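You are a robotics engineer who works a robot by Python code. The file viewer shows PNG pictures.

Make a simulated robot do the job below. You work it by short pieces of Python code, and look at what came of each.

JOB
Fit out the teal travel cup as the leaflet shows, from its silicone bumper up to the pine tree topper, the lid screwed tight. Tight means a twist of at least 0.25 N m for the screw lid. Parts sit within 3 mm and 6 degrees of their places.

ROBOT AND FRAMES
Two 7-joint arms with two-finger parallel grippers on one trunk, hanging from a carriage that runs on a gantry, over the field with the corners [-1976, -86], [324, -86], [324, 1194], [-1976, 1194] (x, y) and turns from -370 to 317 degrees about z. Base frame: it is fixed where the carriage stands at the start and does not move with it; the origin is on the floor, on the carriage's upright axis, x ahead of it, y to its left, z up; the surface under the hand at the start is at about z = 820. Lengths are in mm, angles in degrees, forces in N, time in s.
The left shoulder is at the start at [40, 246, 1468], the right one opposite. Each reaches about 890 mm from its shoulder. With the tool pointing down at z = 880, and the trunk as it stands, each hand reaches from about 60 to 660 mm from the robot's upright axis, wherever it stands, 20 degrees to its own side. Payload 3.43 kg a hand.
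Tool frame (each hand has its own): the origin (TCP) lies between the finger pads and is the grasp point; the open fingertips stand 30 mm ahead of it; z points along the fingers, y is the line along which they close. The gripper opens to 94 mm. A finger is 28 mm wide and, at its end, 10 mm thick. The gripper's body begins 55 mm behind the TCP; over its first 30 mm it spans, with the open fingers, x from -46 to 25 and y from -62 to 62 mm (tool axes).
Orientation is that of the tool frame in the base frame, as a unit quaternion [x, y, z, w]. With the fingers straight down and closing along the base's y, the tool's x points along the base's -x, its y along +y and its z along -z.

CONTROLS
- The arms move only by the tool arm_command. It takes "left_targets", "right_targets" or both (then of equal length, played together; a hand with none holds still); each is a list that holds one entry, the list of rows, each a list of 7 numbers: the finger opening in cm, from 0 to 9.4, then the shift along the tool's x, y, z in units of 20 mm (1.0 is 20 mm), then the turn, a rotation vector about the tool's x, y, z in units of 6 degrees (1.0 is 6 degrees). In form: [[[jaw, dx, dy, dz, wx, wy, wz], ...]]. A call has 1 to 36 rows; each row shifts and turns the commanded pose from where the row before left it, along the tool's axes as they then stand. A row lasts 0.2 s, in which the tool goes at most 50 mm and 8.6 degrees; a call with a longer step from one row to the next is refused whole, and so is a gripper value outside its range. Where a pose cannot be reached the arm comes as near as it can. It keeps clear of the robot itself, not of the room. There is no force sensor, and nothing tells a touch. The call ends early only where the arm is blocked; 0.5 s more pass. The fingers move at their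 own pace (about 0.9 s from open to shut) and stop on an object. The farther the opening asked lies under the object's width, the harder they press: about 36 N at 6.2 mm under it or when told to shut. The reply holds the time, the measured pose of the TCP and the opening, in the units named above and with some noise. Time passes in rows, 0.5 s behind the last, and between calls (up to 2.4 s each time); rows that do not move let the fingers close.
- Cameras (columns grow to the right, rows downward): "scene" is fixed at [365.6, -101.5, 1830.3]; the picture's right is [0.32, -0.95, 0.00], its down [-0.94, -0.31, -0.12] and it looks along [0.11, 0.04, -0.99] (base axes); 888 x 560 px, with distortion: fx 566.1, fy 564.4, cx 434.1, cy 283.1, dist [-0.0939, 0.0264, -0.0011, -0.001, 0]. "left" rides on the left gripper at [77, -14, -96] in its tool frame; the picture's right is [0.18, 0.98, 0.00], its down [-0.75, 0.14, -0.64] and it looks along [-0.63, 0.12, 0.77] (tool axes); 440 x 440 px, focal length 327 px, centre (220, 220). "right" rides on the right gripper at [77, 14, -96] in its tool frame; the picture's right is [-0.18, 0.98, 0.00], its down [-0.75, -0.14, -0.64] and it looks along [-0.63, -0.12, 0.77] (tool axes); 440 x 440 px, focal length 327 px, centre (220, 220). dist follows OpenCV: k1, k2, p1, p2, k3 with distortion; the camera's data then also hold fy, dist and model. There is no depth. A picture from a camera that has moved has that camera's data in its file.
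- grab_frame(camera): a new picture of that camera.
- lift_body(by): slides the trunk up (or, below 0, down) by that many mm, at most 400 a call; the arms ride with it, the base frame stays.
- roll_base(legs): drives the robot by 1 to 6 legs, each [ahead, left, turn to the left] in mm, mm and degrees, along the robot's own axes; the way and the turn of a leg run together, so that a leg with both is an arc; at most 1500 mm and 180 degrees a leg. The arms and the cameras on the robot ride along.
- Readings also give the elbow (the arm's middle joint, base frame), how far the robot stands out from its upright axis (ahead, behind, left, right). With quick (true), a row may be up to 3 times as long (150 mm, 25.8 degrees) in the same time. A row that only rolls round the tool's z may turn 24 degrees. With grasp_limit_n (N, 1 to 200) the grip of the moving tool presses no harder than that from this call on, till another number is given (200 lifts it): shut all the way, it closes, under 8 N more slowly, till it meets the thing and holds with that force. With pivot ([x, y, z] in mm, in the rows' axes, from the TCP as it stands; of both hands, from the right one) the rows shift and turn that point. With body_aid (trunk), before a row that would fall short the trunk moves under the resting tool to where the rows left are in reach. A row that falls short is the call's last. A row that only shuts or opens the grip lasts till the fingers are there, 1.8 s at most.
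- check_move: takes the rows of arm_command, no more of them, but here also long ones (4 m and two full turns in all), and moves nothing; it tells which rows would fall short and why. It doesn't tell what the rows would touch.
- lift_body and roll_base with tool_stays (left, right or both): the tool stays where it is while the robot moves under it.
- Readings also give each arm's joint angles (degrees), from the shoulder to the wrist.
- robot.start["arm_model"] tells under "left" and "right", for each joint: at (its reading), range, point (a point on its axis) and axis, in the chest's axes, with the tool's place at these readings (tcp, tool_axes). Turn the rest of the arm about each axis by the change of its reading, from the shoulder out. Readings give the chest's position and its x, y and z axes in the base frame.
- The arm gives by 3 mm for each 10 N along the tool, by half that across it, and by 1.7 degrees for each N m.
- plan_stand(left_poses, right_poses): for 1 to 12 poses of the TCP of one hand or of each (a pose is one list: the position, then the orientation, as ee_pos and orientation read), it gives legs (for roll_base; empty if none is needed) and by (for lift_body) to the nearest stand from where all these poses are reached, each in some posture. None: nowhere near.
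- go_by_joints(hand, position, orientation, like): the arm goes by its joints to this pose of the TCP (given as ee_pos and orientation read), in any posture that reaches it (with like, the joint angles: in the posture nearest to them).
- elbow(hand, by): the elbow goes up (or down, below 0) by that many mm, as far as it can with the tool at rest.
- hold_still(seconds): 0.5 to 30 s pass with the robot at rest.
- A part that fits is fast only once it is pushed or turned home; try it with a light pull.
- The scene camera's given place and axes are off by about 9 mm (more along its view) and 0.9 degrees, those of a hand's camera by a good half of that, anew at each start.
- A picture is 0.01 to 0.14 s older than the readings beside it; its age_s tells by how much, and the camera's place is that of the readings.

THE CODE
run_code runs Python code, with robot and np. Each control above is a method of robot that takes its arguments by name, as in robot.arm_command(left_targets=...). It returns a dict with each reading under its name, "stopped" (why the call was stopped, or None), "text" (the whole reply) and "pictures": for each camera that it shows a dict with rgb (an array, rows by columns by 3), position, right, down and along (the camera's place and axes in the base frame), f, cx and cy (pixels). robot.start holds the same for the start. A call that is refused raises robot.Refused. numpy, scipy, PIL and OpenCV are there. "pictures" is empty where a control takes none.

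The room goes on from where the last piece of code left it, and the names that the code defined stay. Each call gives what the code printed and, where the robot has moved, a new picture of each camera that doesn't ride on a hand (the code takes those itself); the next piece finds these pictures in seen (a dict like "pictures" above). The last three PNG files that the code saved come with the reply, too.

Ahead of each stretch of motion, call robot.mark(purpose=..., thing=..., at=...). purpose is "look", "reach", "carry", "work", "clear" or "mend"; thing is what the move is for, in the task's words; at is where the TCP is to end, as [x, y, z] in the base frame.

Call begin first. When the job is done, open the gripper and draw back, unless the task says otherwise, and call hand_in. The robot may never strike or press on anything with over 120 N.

Request:
begin()

```text
The code runs in /workdir/runs/start0.
time_s: 0.0
left_ee_pos: [635.2, 70.0, 1083.6]
left_orientation: [0.0, 1.0, 0.0, 0.0]
left_gripper_width: 93.6
left_joint angles: [43.0, -11.5, -12.3, 55.0, 1.1, -99.2, 15.7]
left_elbow: [287.7, 170.4, 1246.8]
right_ee_pos: [512.6, -412.5, 1038.7]
right_orientation: [0.0, 1.0, 0.0, 0.0]
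right_gripper_width: 94.0
right_joint angles: [20.8, 15.1, 0.0, 81.3, 48.7, -108.9, -52.6]
right_elbow: [182.8, -334.0, 1169.3]
trunk travel left (down, up): [-781.0, 0.0]
robot x, y, heading: [-1.5, -0.9, -0.1]
stands out: [682.0, 94.0, 314.0, 475.0]
chest position: [0.8, 0.1, 1468.4]
chest axes: [[1.0, 0.0, 0.0], [0.0, 1.0, 0.0], [0.0, 0.0, 1.0]]
at 0 s; pictures: scene
```

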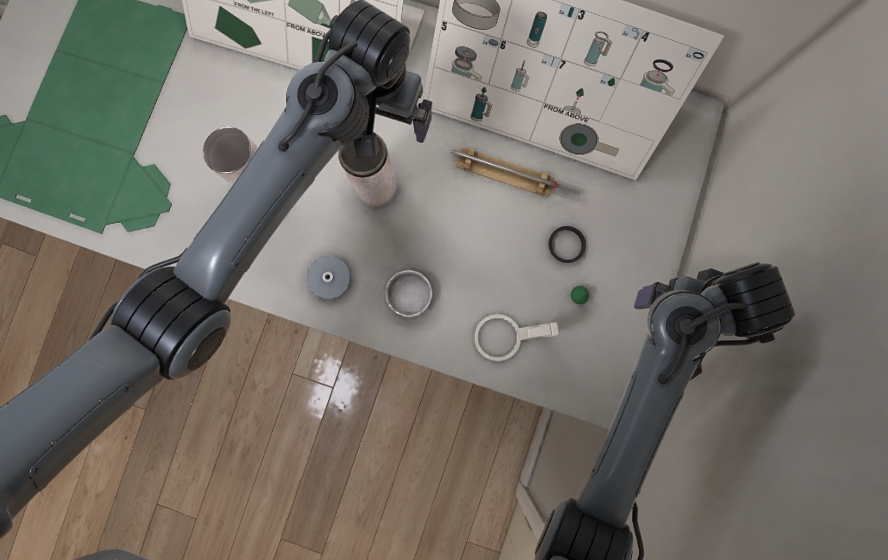

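```python
from PIL import Image
import json
print(robot.start.keys())
print(robot.start['arm_model'])
print(robot.start['text'])
for c in ['scene','left','right']:
    r=robot.grab_frame(camera=c)
    p=r['pictures'][c]
    print({k:v for k,v in p.items() if k!='rgb'})
    im=Image.fromarray(p['rgb'])
    if c=='scene':
        im.save('scene0.png')
        im=im.crop((410,0,750,200)).resize((1700,1000),Image.LANCZOS)
    else:
        im=im.resize((880,880),Image.LANCZOS)
    im.save(c+'_a.png')
print(r['text'])
```

```text
dict_keys(['stopped', 'text', 'time_s', 'left_ee_pos', 'left_orientation', 'left_gripper_width', 'left_joint angles', 'left_elbow', 'right_ee_pos', 'right_orientation', 'right_gripper_width', 'right_joint angles', 'right_elbow', 'trunk travel left (down, up)', 'robot x, y, heading', 'stands out', 'chest position', 'chest axes', 'pictures', 'arm_model'])
{'left': {'at': [42.99, -11.49, -12.32, 55.02, 1.14, -99.23, 15.66], 'range': [[-66.0, 170.0], [-23.0, 147.0], [-147.0, 147.0], [2.0, 144.0], [-84.0, 84.0], [-115.0, 115.0], [-172.0, 172.0]], 'point': [[40.0, 173.2, 0.0], [40.0, 246.2, 0.0], [107.9, 225.9, -72.8], [287.8, 172.2, -221.0], [560.1, 90.0, -206.5], [634.4, 69.2, -194.0], [634.4, 69.2, -249.0]], 'axis': [[0.0, -1.0, 0.0], [0.7314, 0.0, 0.6819], [-0.6683, 0.1992, 0.7168], [-0.2888, -0.9574, -0.0032], [-0.1544, 0.0433, 0.9871], [-0.2699, -0.9629, 0.0], [0.0, 0.0, 1.0]], 'slides': [False, False, False, False, False, False, False], 'tcp': [634.4, 69.2, -384.0], 'tool_axes': [[-1.0, 0.0, 0.0], [0.0, 1.0, 0.0], [0.0, 0.0, -1.0]]}, 'right': {'at': [20.8, 15.13, 0.05, 81.3, 48.66, -108.92, -52.6], 'range': [[-66.0, 170.0], [-23.0, 147.0], [-147.0, 147.0], [2.0, 144.0], [-84.0, 84.0], [-115.0, 115.0], [-172.0, 172.0]], 'point': [[40.0, -173.2, 0.0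], [40.0, -246.2, 0.0], [74.8, -272.7, -91.7], [185.4, -334.6, -294.6], [467.7, -354.1, -263.4], [512.6, -412.8, -238.1], [512.7, -412.9, -293.1]], 'axis': [[0.0, -1.0, 0.0], [-0.9348, 0.0, -0.3551], [0.3427, -0.261, -0.9024], [-0.0935, -0.9653, 0.2437], [0.1974, -0.2579, -0.9458], [-0.7944, -0.6074, -0.0002], [0.0005, -0.0004, -1.0]], 'slides': [False, False, False, False, False, False, False], 'tcp': [512.7, -412.9, -428.1], 'tool_axes': [[-1.0, 0.0, -0.0005], [0.0, 1.0, -0.0004], [0.0005, -0.0004, -1.0]]}}
time_s: 0.0
left_ee_pos: [635.2, 70.0, 1083.6]
left_orientation: [0.0, 1.0, 0.0, 0.0]
left_gripper_width: 93.6
left_joint angles: [43.0, -11.5, -12.3, 55.0, 1.1, -99.2, 15.7]
left_elbow: [287.7, 170.4, 1246.8]
right_ee_pos: [512.6, -412.5, 1038.7]
right_orientation: [0.0, 1.0, 0.0, 0.0]
right_gripper_width: 94.0
right_joint angles: [20.8, 15.1, 0.0, 81.3, 48.7, -108.9, -52.6]
right_elbow: [182.8, -334.0, 1169.3]
trunk travel left (down, up): [-781.0, 0.0]
robot x, y, heading: [-1.5, -0.9, -0.1]
stands out: [682.0, 94.0, 314.0, 475.0]
chest position: [0.8, 0.1, 1468.4]
chest axes: [[1.0, 0.0, 0.0], [0.0, 1.0, 0.0], [0.0, 0.0, 1.0]]
{'position': array([ 365.6, -101.5, 1830.3]), 'right': array([ 0.3159, -0.9488,  0.    ]), 'down': array([-0.9423, -0.3137, -0.1171]), 'along': array([ 0.1111,  0.037 , -0.9931]), 'f': 566.1, 'cx': 434.1, 'cy': 283.1, 'fy': 564.4, 'dist': array([-0.0939,  0.0264, -0.0011, -0.001 ,  0.    ]), 'model': 'radial', 'age_s': 0.046}
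{'position': array([ 558.3,   55.4, 1179.3]), 'right': array([-1.854e-01,  9.827e-01, -9.000e-04]), 'down': array([0.7535, 0.1428, 0.6418]), 'along': array([ 0.6308,  0.1183, -0.7669]), 'f': 327.1, 'cx': 220.0, 'cy': 220.0, 'age_s': 0.025}
{'position': array([ 436.5, -399.1, 1134.9]), 'right': array([1.851e-01, 9.827e-01, 4.000e-04]), 'down': array([ 0.7533, -0.1421,  0.6421]), 'along': array([ 0.631 , -0.1186, -0.7666]), 'f': 327.1, 'cx': 220.0, 'cy': 220.0, 'age_s': 0.031}
taken
at 0 s; pictures: scene_a.png, left_a.png, right_a.png
```

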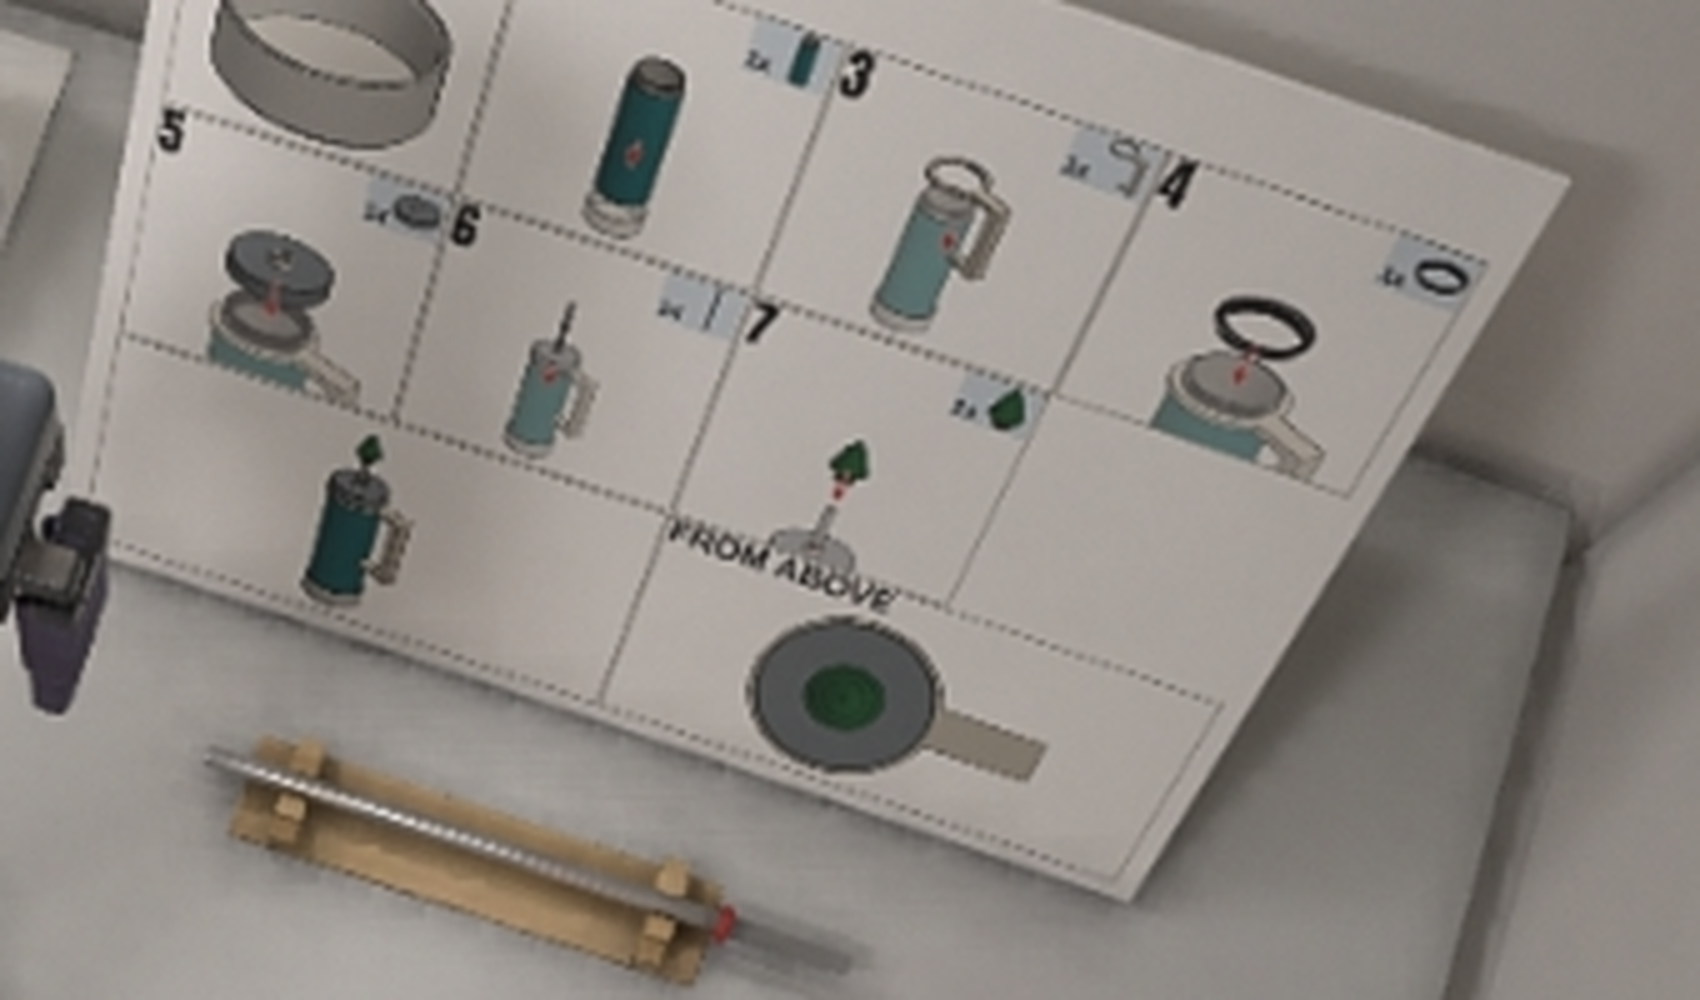

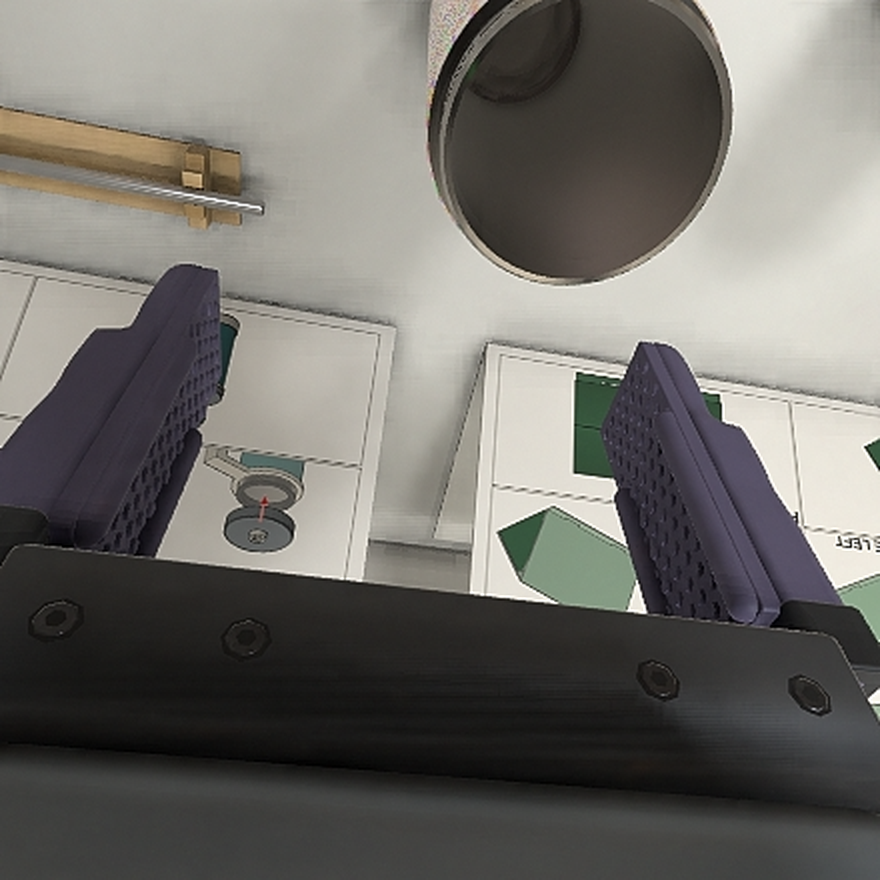

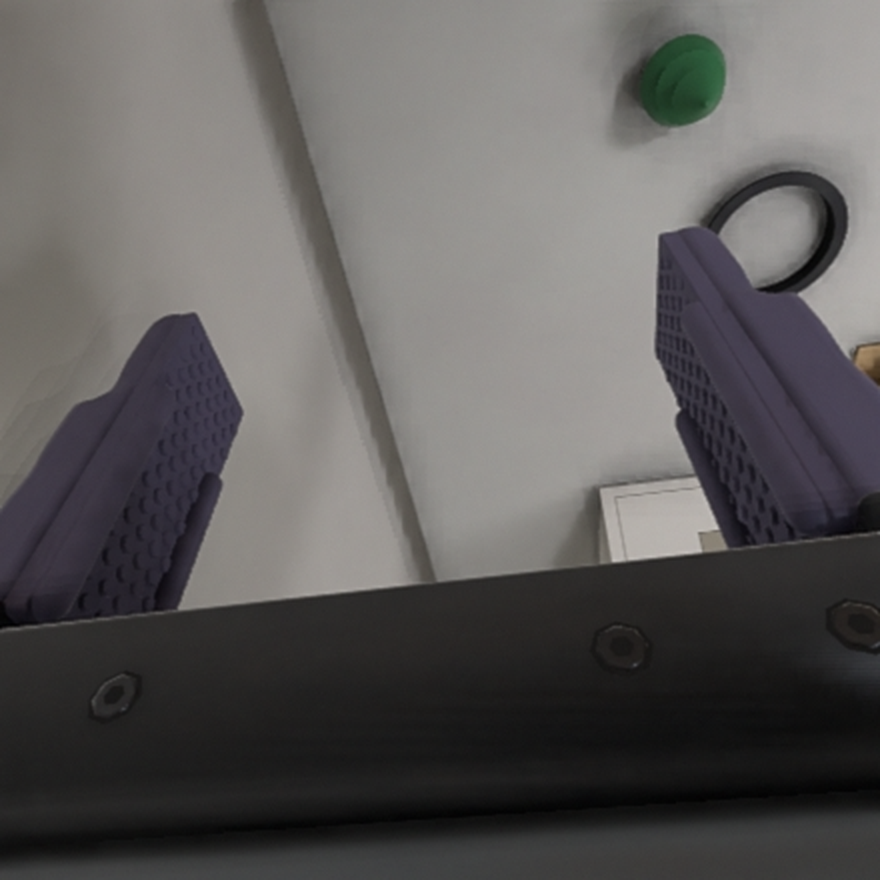

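```python
im=Image.open('scene0.png')
im.crop((180,100,460,340)).resize((1400,1200),Image.LANCZOS).save('a.png')
im.crop((430,130,640,380)).resize((1260,1500),Image.LANCZOS).save('b.png')
im.resize((1776,1120),Image.LANCZOS).save('c.png')
```

```text
at 0 s; pictures: a.png, b.png, c.png
```

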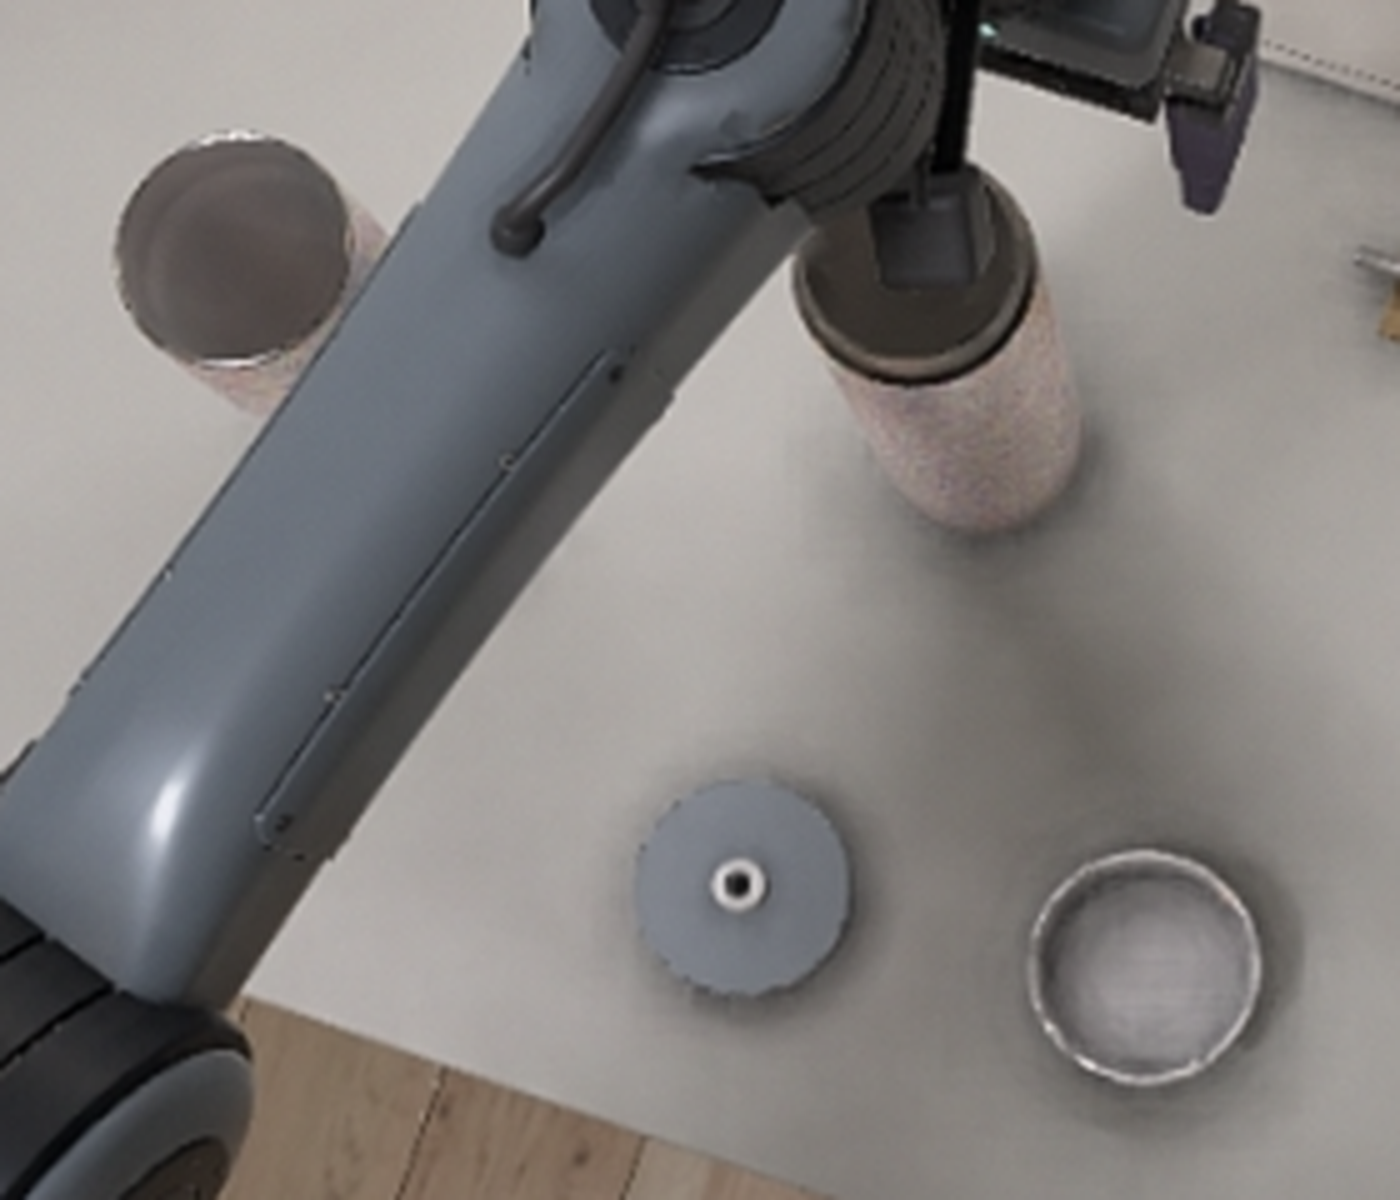

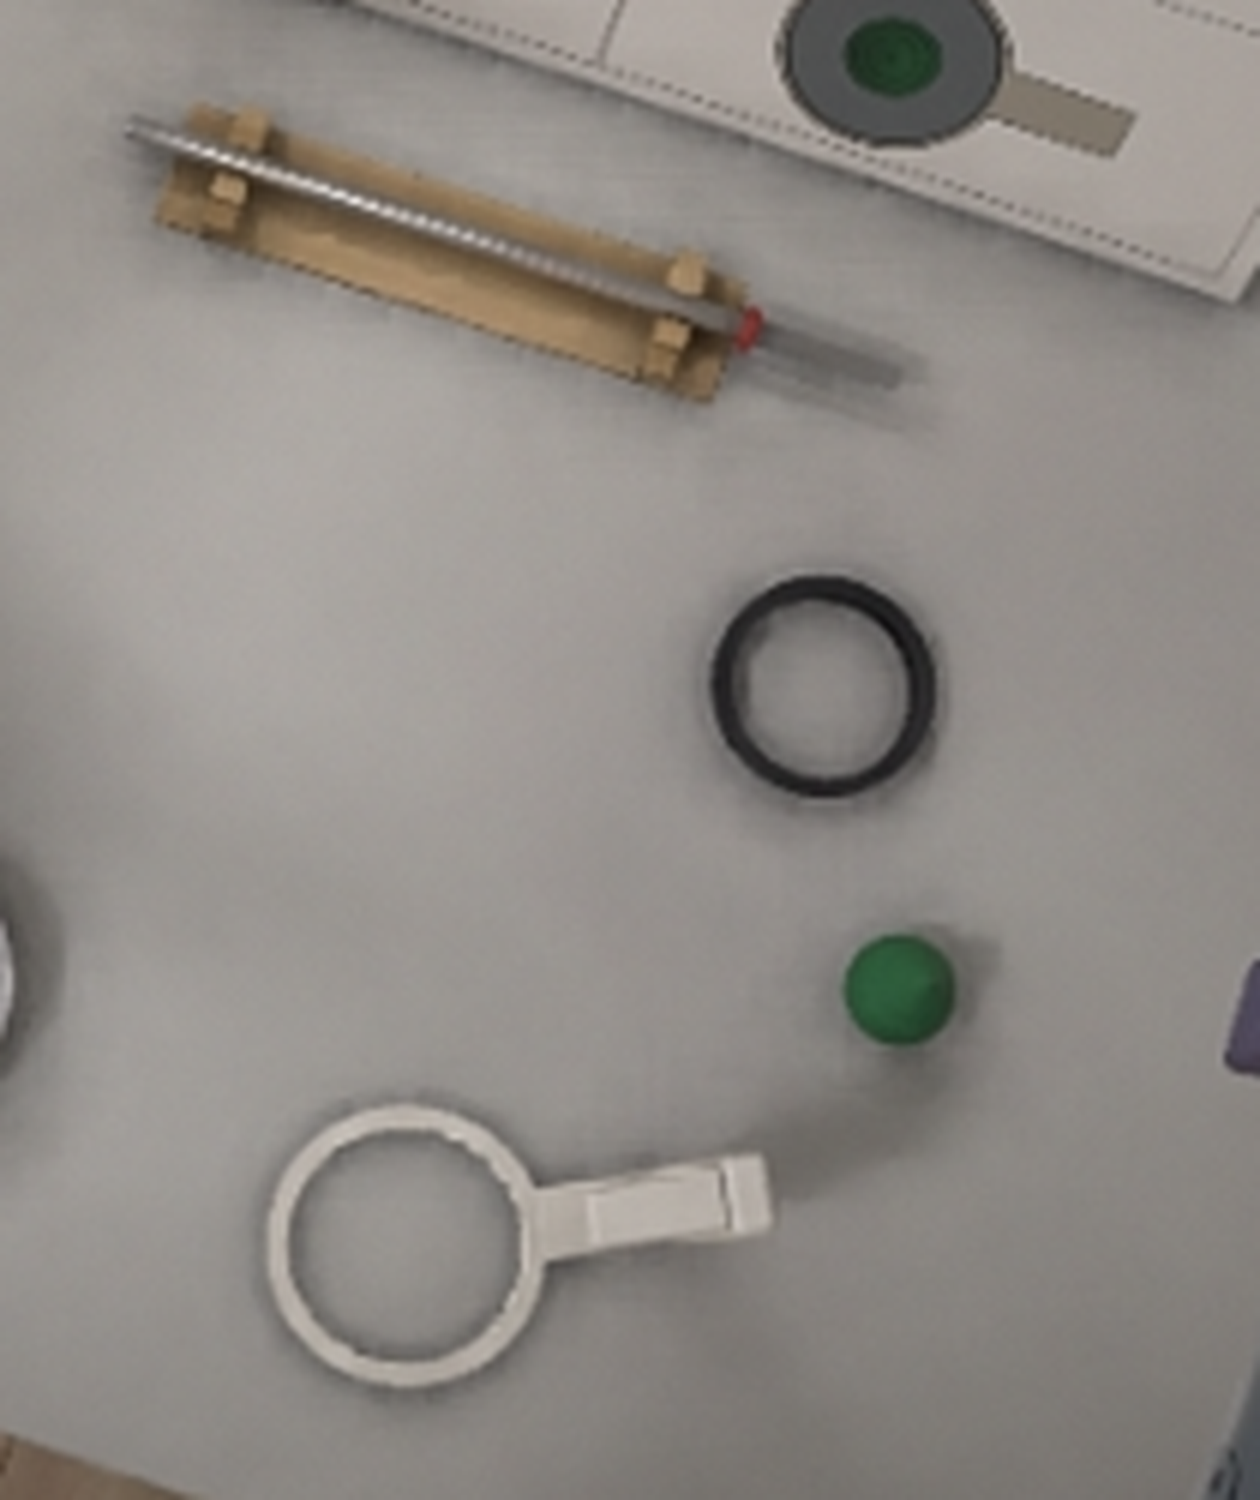

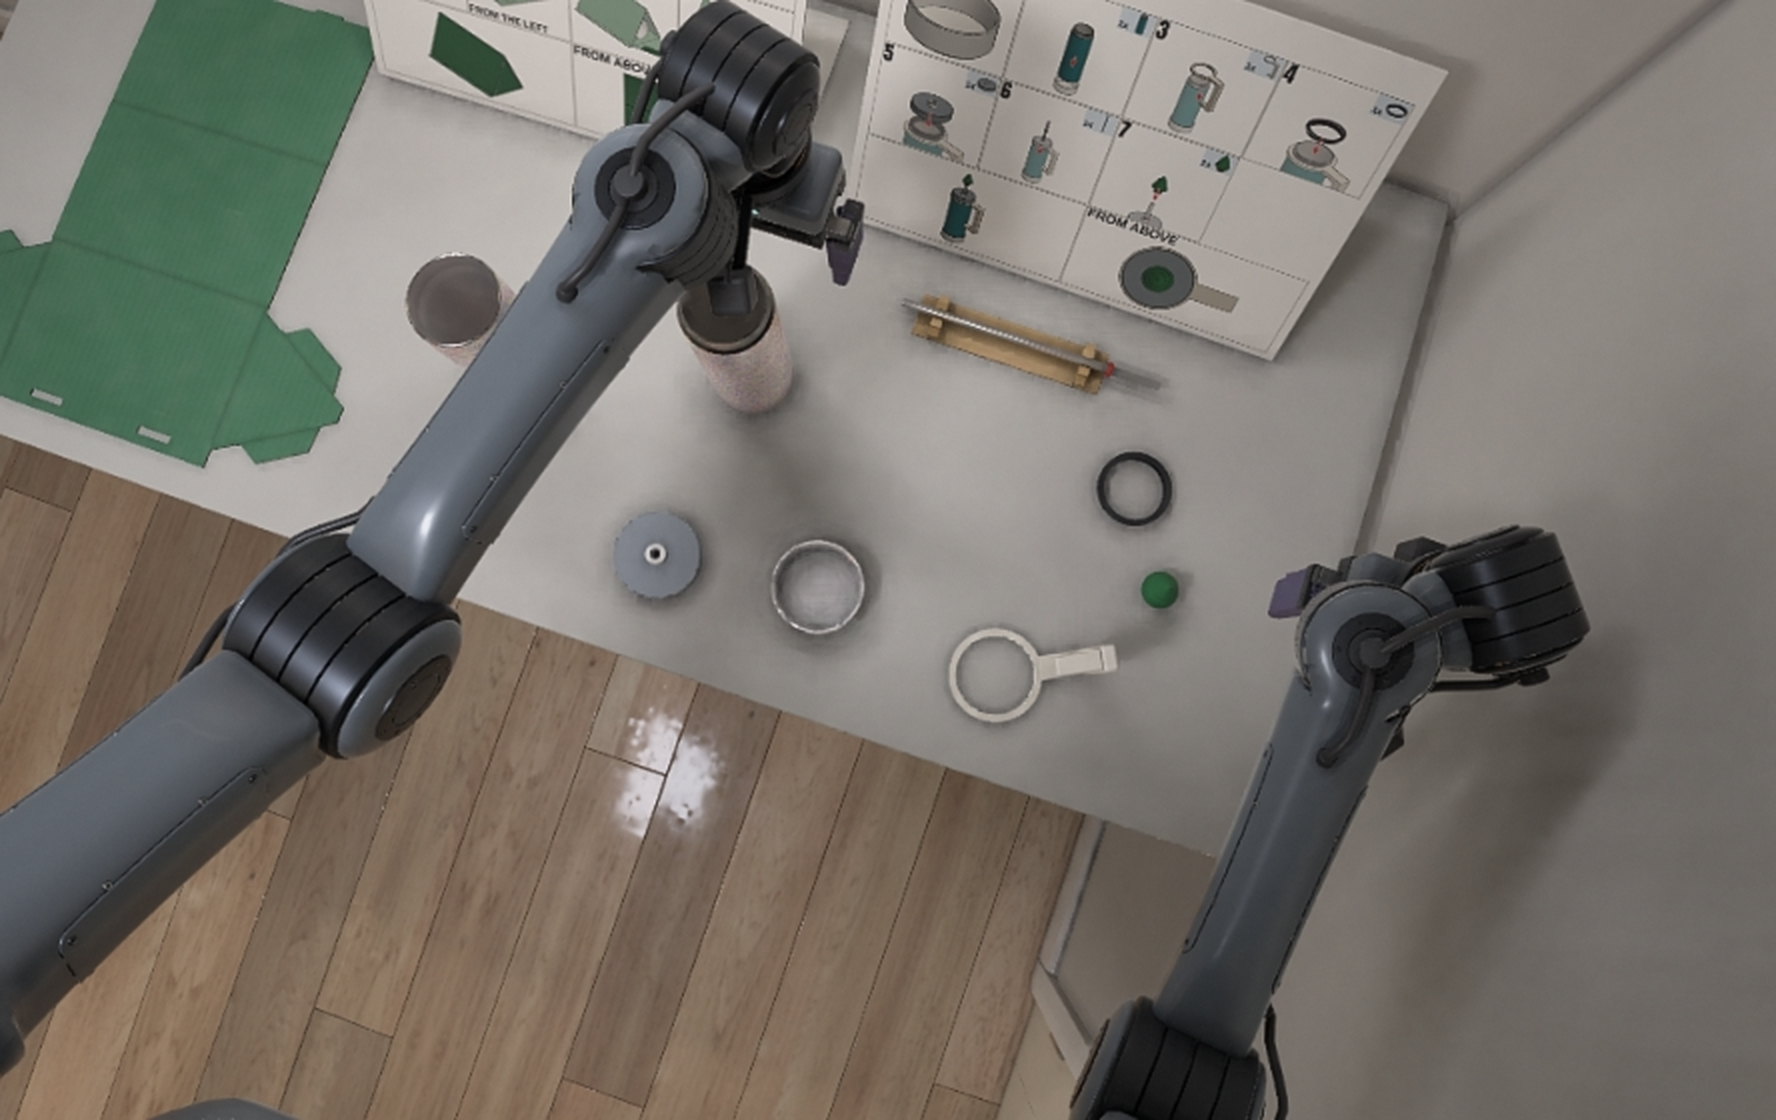

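```python
import cv2, time
from scipy.spatial.transform import Rotation as Rot
from scipy.optimize import least_squares
np.set_printoptions(precision=2,suppress=True,linewidth=160)
def camR(p):
    R=np.array([p['right'],p['down'],p['along']],float).T
    u,s,vt=np.linalg.svd(R); return u@vt
def Kof(p):
    return np.array([[p['f'],0,p['cx']],[0,p.get('fy',p['f']),p['cy']],[0,0,1.]]), np.array(p.get('dist',np.zeros(5)),float)
def rays(p,uv):
    K,D=Kof(p); uv=np.array(uv,float).reshape(-1,1,2)
    n=cv2.undistortPoints(uv,K,D).reshape(-1,2)
    d=np.c_[n,np.ones(len(n))]@camR(p).T
    return d/np.linalg.norm(d,axis=1)[:,None]
def onz(p,uv,z):
    d=rays(p,uv); o=np.array(p['position'],float)
    return o+d*((z-o[2])/d[:,2])[:,None]
def proj(p,X):
    K,D=Kof(p); X=np.array(X,float).reshape(-1,3)
    c=(X-np.array(p['position']))@camR(p)
    return cv2.projectPoints(c,np.zeros(3),np.zeros(3),K,D)[0].reshape(-1,2)
def avg(cam,n=8):
    fs=[robot.grab_frame(camera=cam)['pictures'][cam] for i in range(n)]
    p=dict(fs[-1]); p['rgb']=np.mean([f['rgb'].astype(float) for f in fs],0)
    for k in ['position','right','down','along']:
        p[k]=np.mean([f[k] for f in fs],0)
    return p
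def show(p,name,box=None,s=2,pts=None,gamma=1.0):
    a=np.clip(p['rgb'],0,255)/255.
    a=(a**gamma*255).astype(np.uint8)
    im=Image.fromarray(a)
    if box is None: box=(0,0,a.shape[1],a.shape[0])
    im=im.crop(box).resize((int((box[2]-box[0])*s),int((box[3]-box[1])*s)),Image.BICUBIC)
    if pts is not None:
        from PIL import ImageDraw
        d=ImageDraw.Draw(im)
        for i,P in enumerate(pts):
            col=['red','lime','cyan','yellow','magenta','orange','blue'][i%7]
            for u,v in np.array(P).reshape(-1,2):
                x=(u+.5-box[0])*s;y=(v+.5-box[1])*s
                d.ellipse((x-1.2,y-1.2,x+1.2,y+1.2),fill=col)
    im.save(name)
S0=avg('scene',12); L0=avg('left',6); R0=avg('right',6)
for n,uv,z in [('bumper',(409,293),845),('lid',(328,277),840),('ring',(497,337),828),('hend',(555,329),910),('gasket',(567,244),825),('tree',(580,295),830),('strawA',(451,151),850),('strawB',(580,193),850),('collar',(554,185),850),('cuptop',(363,154),1010),('cupbot',(376,186),820),('cup2',(227,150),960),('corner',(724,108),820),('edge',(610,428),820),('edge2',(230,299),820),('leafL',(432,112),820),('leafR',(636,180),820),('leafTR',(723,36),1050)]:
    print(n,onz(S0,[uv],z)[0])
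show(S0,'a.png',(420,0,740,190),5)
show(S0,'b.png',(460,290,590,380),10)
show(L0,'c.png',(190,0,400,160),6,gamma=0.6)
```

```text
bumper [445.36 -28.67 845.  ]
lid [427.42 116.85 840.  ]
ring [ 421.55 -200.05  828.  ]
hend [ 459.07 -278.16  910.  ]
gasket [ 622.11 -270.2   825.  ]
tree [ 539.43 -318.48  830.  ]
strawA [712.94 -18.01 850.  ]
strawB [ 712.64 -261.77  850.  ]
collar [ 711.67 -212.94  850.  ]
cuptop [ 610.03   92.84 1010.  ]
cupbot [616.04  94.52 820.  ]
cup2 [563.41 317.57 960.  ]
corner [ 978.93 -487.49  820.  ]
edge [ 330.9  -441.76  820.  ]
edge2 [334.12 277.6  820.  ]
leafL [785.37  42.31 820.  ]
leafR [ 781.76 -360.08  820.  ]
leafTR [ 953.63 -371.25 1050.  ]
at 0 s; pictures: a.png, b.png, c.png
```

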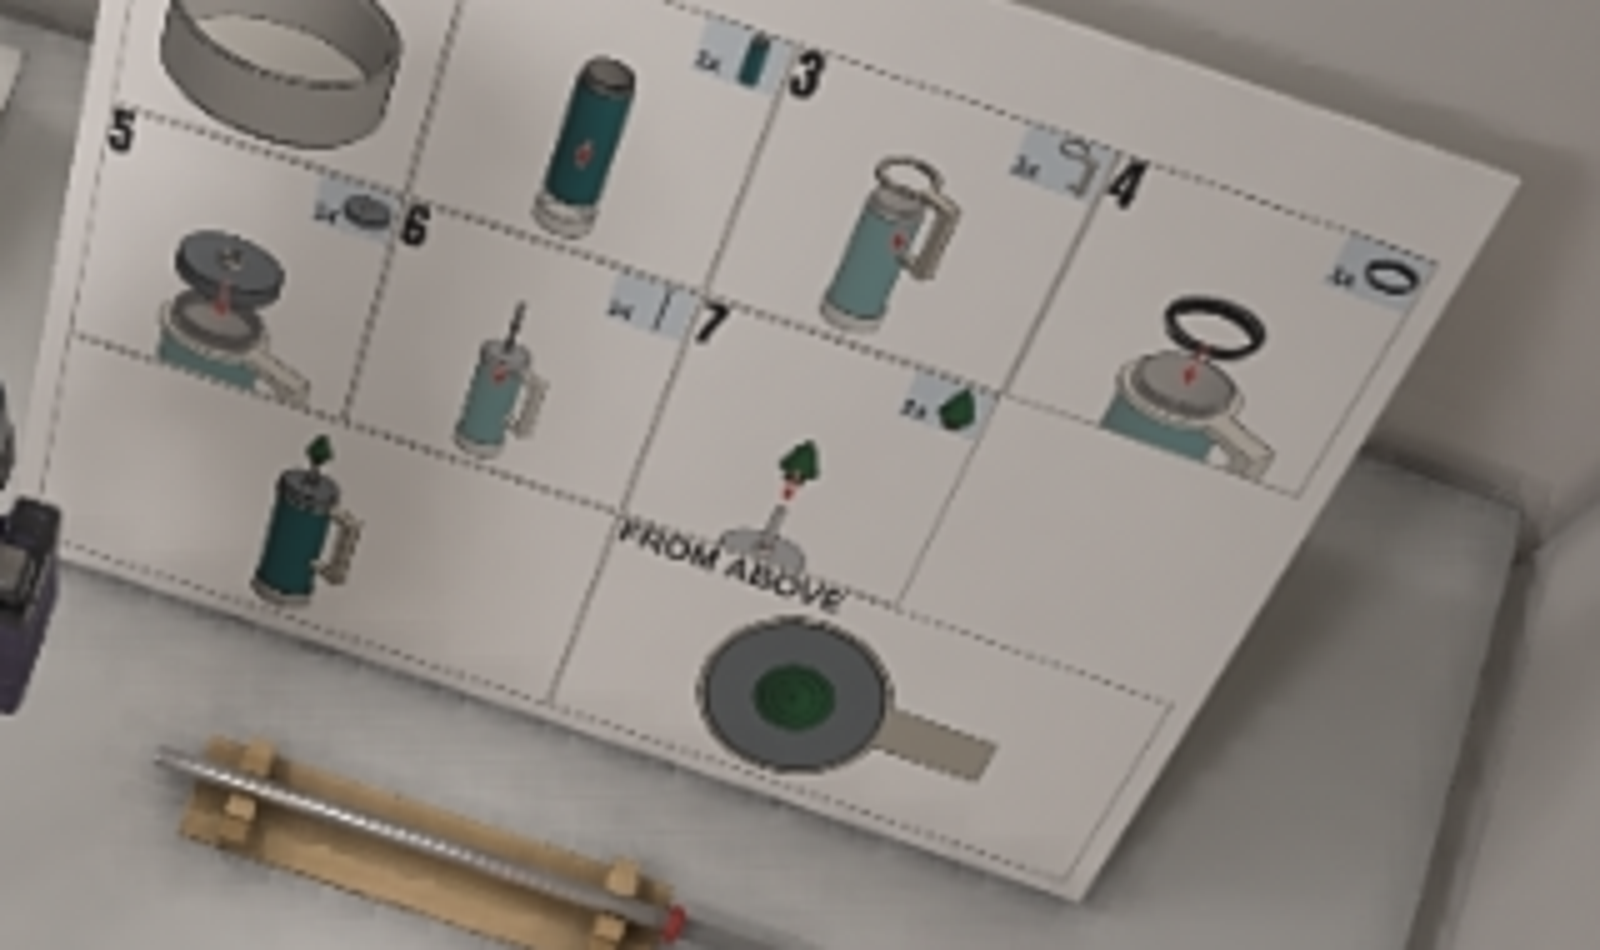

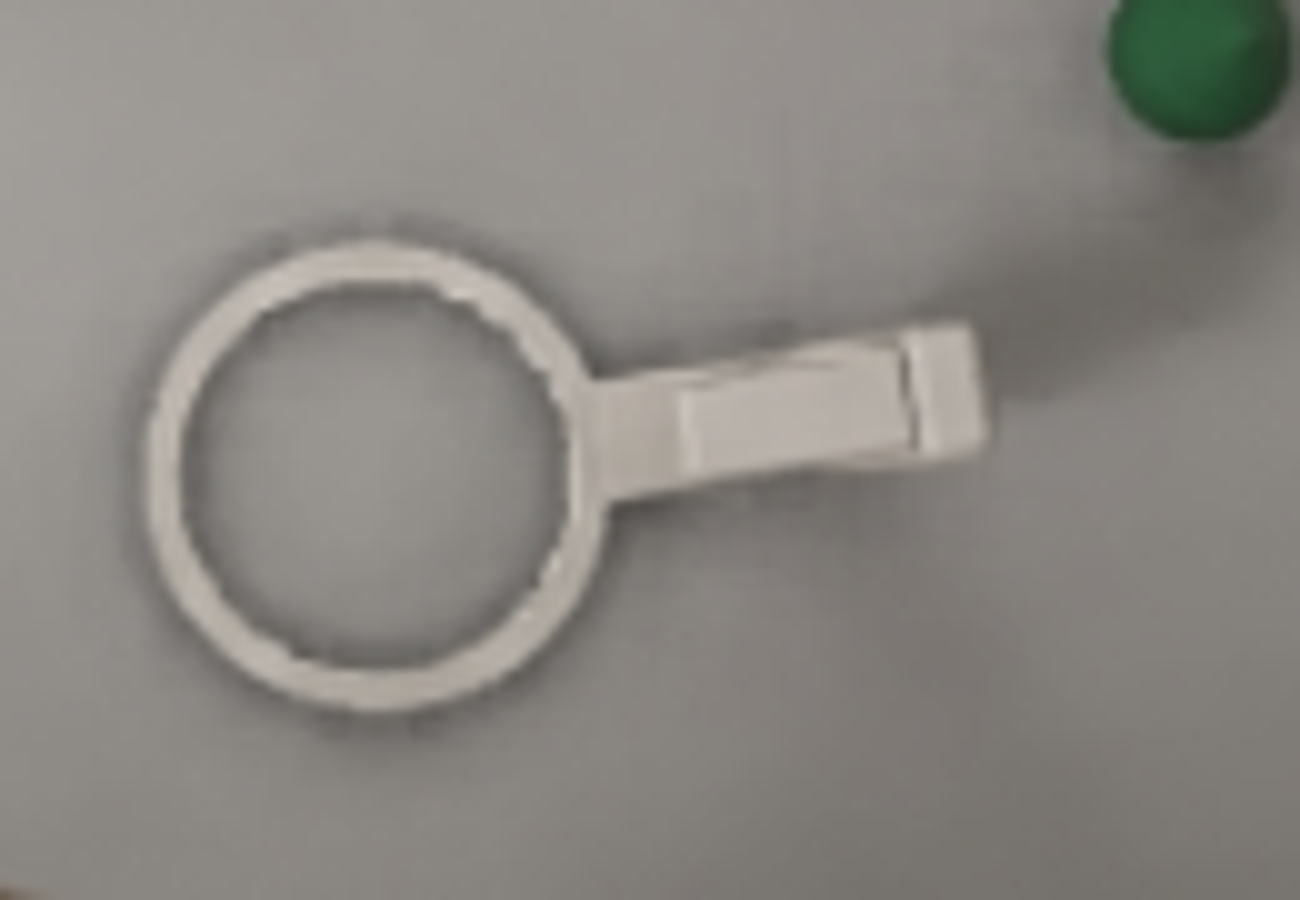

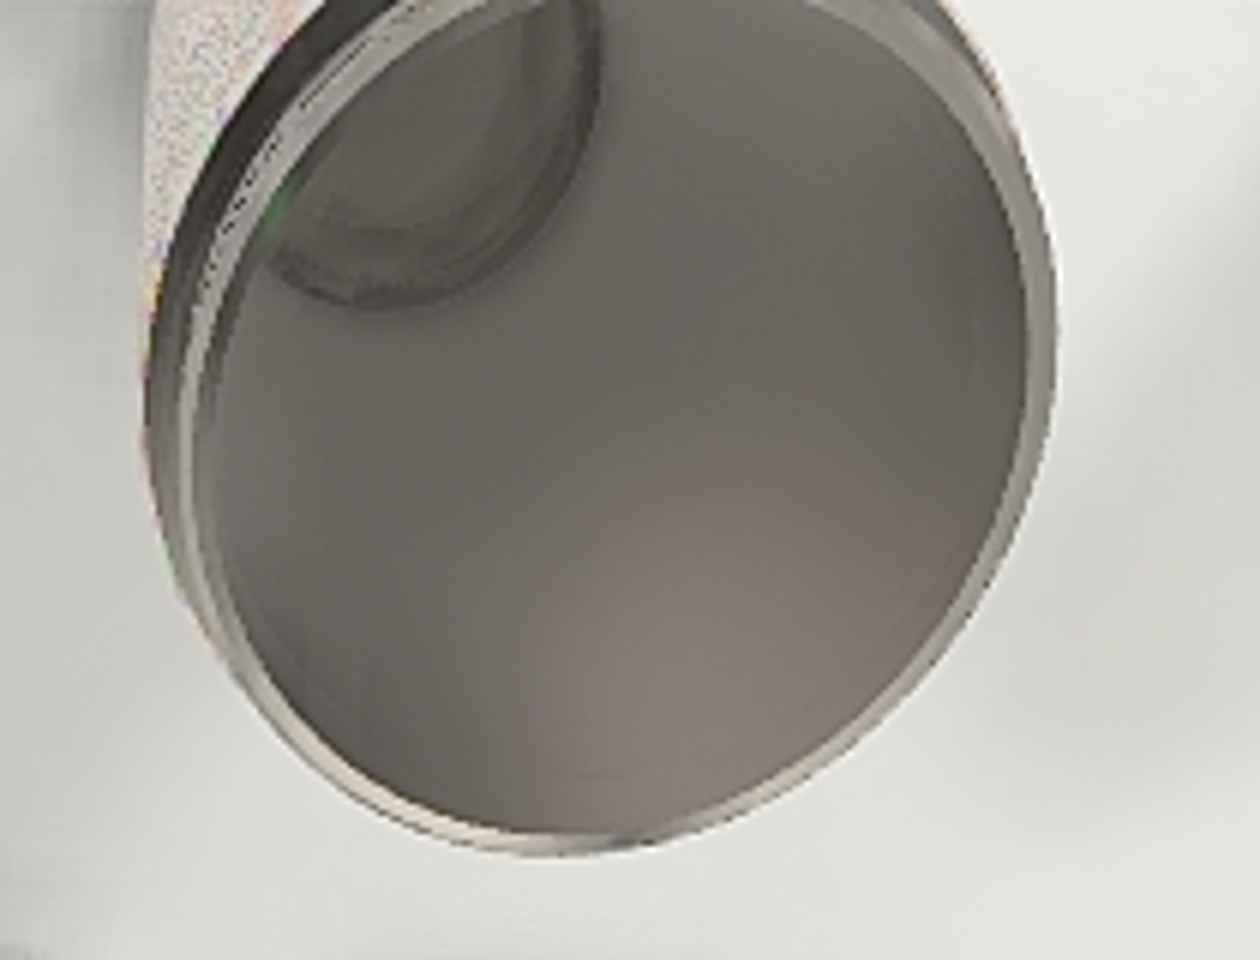

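```python
AM=robot.start['arm_model']
def fk(h,q,chest=(0,0,1468.4),yaw=0):
    m=AM[h]; R=np.eye(3); t=np.zeros(3); pts=[]
    for i in range(7):
        p=np.array(m['point'][i]); a=np.array(m['axis'][i]); a=a/np.linalg.norm(a)
        pts.append(R@p+t)
        Ri=Rot.from_rotvec(a*np.radians(q[i]-m['at'][i])).as_matrix()
        t=t+R@(p-Ri@p); R=R@Ri
    C=Rot.from_euler('z',yaw,degrees=True).as_matrix()
    P=np.array(pts+[R@np.array(m['tcp'])+t])@C.T+np.array(chest)
    return P, C@R@np.array(m['tool_axes']).T
def ik(h,p,R,q0,chest=(0,0,1468.4),yaw=0,w=0.02):
    rg=np.array(AM[h]['range']); q0=np.clip(q0,rg[:,0]+1.1,rg[:,1]-1.1)
    def f(q):
        P,Rq=fk(h,q,chest,yaw)
        return np.r_[P[-1]-p, 200*Rot.from_matrix(Rq@R.T).as_rotvec(), w*(q-q0)]
    s=least_squares(f,q0,bounds=(rg[:,0]+1,rg[:,1]-1))
    return s.x,np.linalg.norm(s.fun[:6])
def Rdown(az):   # tool down, camera side (tool +x) toward azimuth az
    x=np.array([np.cos(np.radians(az)),np.sin(np.radians(az)),0]); z=np.array([0,0,-1.])
    return np.c_[x,np.cross(z,x),z]
def Rside(az,tilt=0,roll=0): # tool z toward azimuth az, tilted down; roll 0: camera up
    a=np.radians(az);t=np.radians(tilt)
    z=np.array([np.cos(a)*np.cos(t),np.sin(a)*np.cos(t),-np.sin(t)]); x=np.array([np.cos(a)*np.sin(t),np.sin(a)*np.sin(t),np.cos(t)])
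    return np.c_[x,np.cross(z,x),z]@Rot.from_euler('z',roll,degrees=True).as_matrix()
print(onz(S0,[(724,108),(700,195),(682,268)],820))
print(onz(R0,[(128,0),(165,135),(217,290)],820))
qr=np.array(AM['right']['at']); ql=np.array(AM['left']['at'])
rng=np.random.default_rng(0)
def sols(h,p,R,chest,n=12,yaw=0):
    rg=np.array(AM[h]['range']); out=[]
    for i in range(n):
        q0=np.array(AM[h]['at'])+rng.normal(0,30,7); q0[6]=rng.uniform(-170,170)
        q,e=ik(h,np.array(p,float),R,q0,chest,yaw)
        if e<1: out.append(q)
    return out
for cz in [1468,1350,1250]:
  for cx in [0,-100]:
    print('chest',cx,cz)
    for nm,p,R in [('pick',(455,-265,885),Rside(27,5)),('place60',(384,6,960),Rside(60,-5,180)),('hold',(445,-29,900),Rside(80,5))]:
        s=sols('right',p,R,(cx,0,cz),5)
        print(' ',nm,len(s))
        for q in s[:2]: print('    ',q.round(0),fk('right',q,(cx,0,cz))[0][3].round(0))
r=robot.check_move(left_targets=[[[9.4,1,1,1,0,0,0]]]); print(r)
```

```text
[[ 978.93 -487.49  820.  ]
 [ 794.12 -484.45  820.  ]
 [ 648.89 -487.33  820.  ]]
[[ 455.5  -477.76  820.  ]
 [ 572.83 -482.38  820.  ]
 [ 832.15 -478.18  820.  ]]
chest 0 1468
  pick 5
     [  51.   -9.  143.   64.   13. -100.   10.] [ 285. -211. 1234.]
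     [  -7.   26.  -24.   64.   -0.   38. -160.] [  31. -383. 1157.]
  place60 2
     [  3.  25. -53.  77.  -4.  38.  15.] [  75. -364. 1151.]
     [ 16.  29. -80.  75.  26.  35.  36.] [ 131. -382. 1170.]
  hold 5
     [ 28.  -3.  80.   3. -60. -71.  89.] [ 204. -259. 1170.]
     [ 29.  14. -55.  33. -49.  51. 171.] [ 218. -301. 1184.]
chest -100 1468
  pick 5
     [ 50.  -2. 143.  42.  19. -83.   7.] [ 185. -252. 1232.]
     [ 13.  15.  -3.  36. -35.  37. 171.] [  45. -330. 1155.]
  place60 4
     [ 48. -22. 117.  39.  70. -93. 143.] [ 172. -145. 1240.]
     [ 16.  18. -53.  60.  -8.  42.  19.] [  50. -327. 1156.]
  hold 0
chest 0 1350
  pick 5
     [  64.  -22.  135.   93.   23. -112.   12.] [ 320. -140. 1189.]
     [  64.  -22.  135.   93.   23. -112.   12.] [ 320. -140. 1189.]
  place60 1
     [-13. -21.  21.  94. -83.  -8. -17.] [  -1. -134. 1032.]
  hold 1
     [  18.   29.  -44.   77.  -42.   31. -167.] [ 155. -393. 1065.]
chest -100 1350
  pick 5
     [  1.   3.  23.  74. -51.   6. 171.] [ -25. -277. 1013.]
     [  21.   47.  -70.   77.   35.   14. -123.] [  39. -475. 1119.]
  place60 3
     [  9.  24. -40.  88. -17.  23.  20.] [  14. -368. 1041.]
     [  3.  13. -22.  86. -37.  18.   7.] [ -14. -313. 1020.]
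  hold 5
     [  51.  -21.   81.   36.   69. -101.  -12.] [ 199. -155. 1149.]
     [  46.   27.  -86.   58.   -0.   48. -133.] [ 167. -374. 1131.]
chest 0 1250
  pick 3
     [  52.   66. -121.  109.   60.   -4. -122.] [ 157. -545. 1137.]
     [  35.   68. -100.  110.   52.   -0. -125.] [ 124. -550. 1122.]
  place60 1
     [  42.   48. -101.  119.   34.    4.   41.] [ 203. -478. 1061.]
  hold 0
chest -100 1250
  pick 2
     [ 11. -16.  51.  91. -74. -22. 171.] [  25. -177.  928.]
     [  25.   60.  -71.   98.   31.    3. -123.] [  33. -524. 1077.]
  place60 1
     [  1.   9. -12. 103. -46.   3.  14.] [ -26. -291.  914.]
  hold 1
     [  27.   16.  -20.   68.  -67.   16. -171.] [ 116. -332.  972.]
{'stopped': None, 'text': 'every row is in reach', 'every row is in reach': '', 'pictures': {}}
at 0 s; pictures: scene
```

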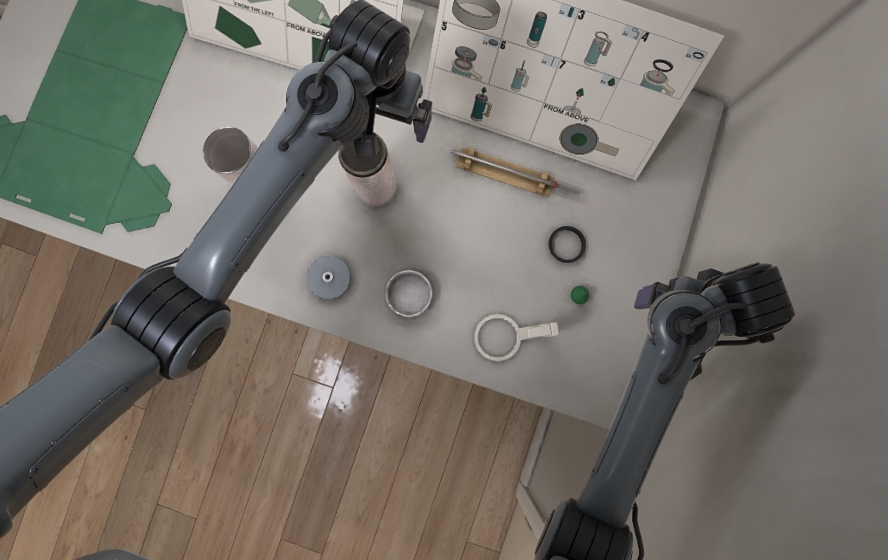

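```python
from scipy.ndimage import map_coordinates, gaussian_filter
def circ(c,n=72,a0=0,a1=360):
    t=np.radians(np.linspace(a0,a1,n,endpoint=(a1-a0<360)))
    return np.c_[c[0]+c[3]*np.cos(t),c[1]+c[3]*np.sin(t),np.full(len(t),c[2])]
def gray(p,ch=None):
    a=p['rgb'].astype(float)
    return a.mean(2) if ch is None else a@np.array(ch,float)
def edges(p,c,pol,w=3,n=72,a0=0,a1=360,ch=None,thr=3,X=None,X2=None):
    g=gray(p,ch)
    P=proj(p,circ(c,n,a0,a1)); c2=list(c); c2[3]+=0.5; Q=proj(p,circ(c2,n,a0,a1))
    P2=proj(p,circ(c,n,a0+.5,a1+.5)); T=P2-P; T/=np.linalg.norm(T,axis=1)[:,None]
    N=np.c_[T[:,1],-T[:,0]]; N*=np.sign(((Q-P)*N).sum(1))[:,None]
    return edgesN(g,P,N,pol,w,thr)
def edgesN(g,P,N,pol,w,thr):
    s=np.arange(-w-1,w+1.01,0.1); out=[]
    for a,nn in zip(P,N):
        t=np.array([-nn[1],nn[0]])
        if not(3<a[0]<g.shape[1]-4 and 3<a[1]<g.shape[0]-4): continue
        v=np.mean([map_coordinates(g,[a[1]+s*nn[1]+k*t[1],a[0]+s*nn[0]+k*t[0]],order=1,mode='nearest') for k in(-1,-.5,0,.5,1)],0)
        d=gaussian_filter(v,4,order=1,mode='nearest')*10
        d=np.abs(d) if pol==0 else d*pol
        i=10+np.argmax(d[10:-10])
        if d[i]>thr and 10<i<len(s)-11: out.append(a+s[i]*nn)
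    return np.array(out).reshape(-1,2)
def fitc(p,uv,z):
    X=onz(p,uv,z)[:,:2]; m=X.mean(0)
    s=least_squares(lambda c:np.linalg.norm(X-c[:2],axis=1)-c[2],[m[0],m[1],np.linalg.norm(X-m,axis=1).mean()],loss='soft_l1',f_scale=0.3)
    return np.array([s.x[0],s.x[1],z,s.x[2]]),np.median(np.abs(s.fun))
def track(p,c,pol,w=3,it=3,**k):
    for i in range(it):
        e=edges(p,c,pol,w if i==0 else min(w,1.5),**k); c,r=fitc(p,e,c[2])
    return c,e,r
E={}
pts=[]
for nm,c,pol,w in [('bump_o',(445.4,-28.7,845,41),-1,2),('bump_i',(445.4,-28.7,845,37),1,2),('ring_o',(421.5,-200,828,41.5),-1,2),('ring_i',(421.5,-200,828,34),1,2),('gas_o',(622,-270,826,33.5),1,2),('gas_i',(622,-270,826,27),-1,2),('tree',(539.4,-318.5,830,16.5),1,2),('grom',(427.4,117,845,9),-1,2),('hole',(427.4,117,845,4),1,1.5)]:
    c,e,r=track(S0,np.array(c,float),pol,w); E[nm]=(c,e); print(nm,c,len(e),round(r,2)); pts.append(e)
c,e,r=track(S0,np.array((427.4,117,840,38.)),-1,2,ch=(-3,0,3),thr=2); print('lid',c,len(e),r); E['lid']=(c,e); pts.append(e)
show(S0,'a.png',(295,215,605,375),5,pts)
uv=np.array([(222,80),(228,104),(245,125),(283,142),(320,133),(350,104),(366,60),(361,28),(345,0),(230,45),(255,6)])
for z in [1000,1010,1020,1030]:
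    print(fitc(L0,uv,z), fitc(S0,[(341,154),(345,166),(354,173),(365,175),(377,171),(385,160),(385,149),(379,137)],z))
show(S0,'b.png',(325,120,415,220),12,gamma=0.7)
show(S0,'c.png',(190,115,270,195),12)
```

```text
bump_o [445.26 -27.27 845.    40.97] 72 0.18
bump_i [445.11 -27.25 845.    37.69] 72 0.19
ring_o [ 421.59 -200.6   828.     41.31] 68 0.18
ring_i [ 421.42 -200.04  828.     34.69] 72 0.17
gas_o [ 621.9  -269.69  826.     34.2 ] 72 0.19
gas_i [ 620.86 -268.92  826.     27.11] 72 0.32
tree [ 539.97 -317.47  830.     16.78] 72 0.18
grom [427.62 117.4  845.     8.89] 72 0.03
hole [427.52 117.81 845.     4.3 ] 72 0.07
lid [427.7  116.98 840.    38.47] 72 0.17678132257241685
(array([ 602.13,  102.26, 1000.  ,   36.94]), np.float64(0.6984309776903004)) (array([ 614.44,   94.69, 1000.  ,   34.6 ]), np.float64(0.13320484294987622))
(array([ 599.68,   99.66, 1010.  ,   34.89]), np.float64(0.6591987638281438)) (array([ 611.44,   92.33, 1010.  ,   34.18]), np.float64(0.13272872105877553))
(array([ 597.24,   97.05, 1020.  ,   32.83]), np.float64(0.6196272963724283)) (array([ 608.44,   89.96, 1020.  ,   33.77]), np.float64(0.13224867620312963))
(array([ 594.79,   94.44, 1030.  ,   30.78]), np.float64(0.579733538881321)) (array([ 605.44,   87.6 , 1030.  ,   33.35]), np.float64(0.13176455854503644))
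at 0 s; pictures: a.png, b.png, c.png
```

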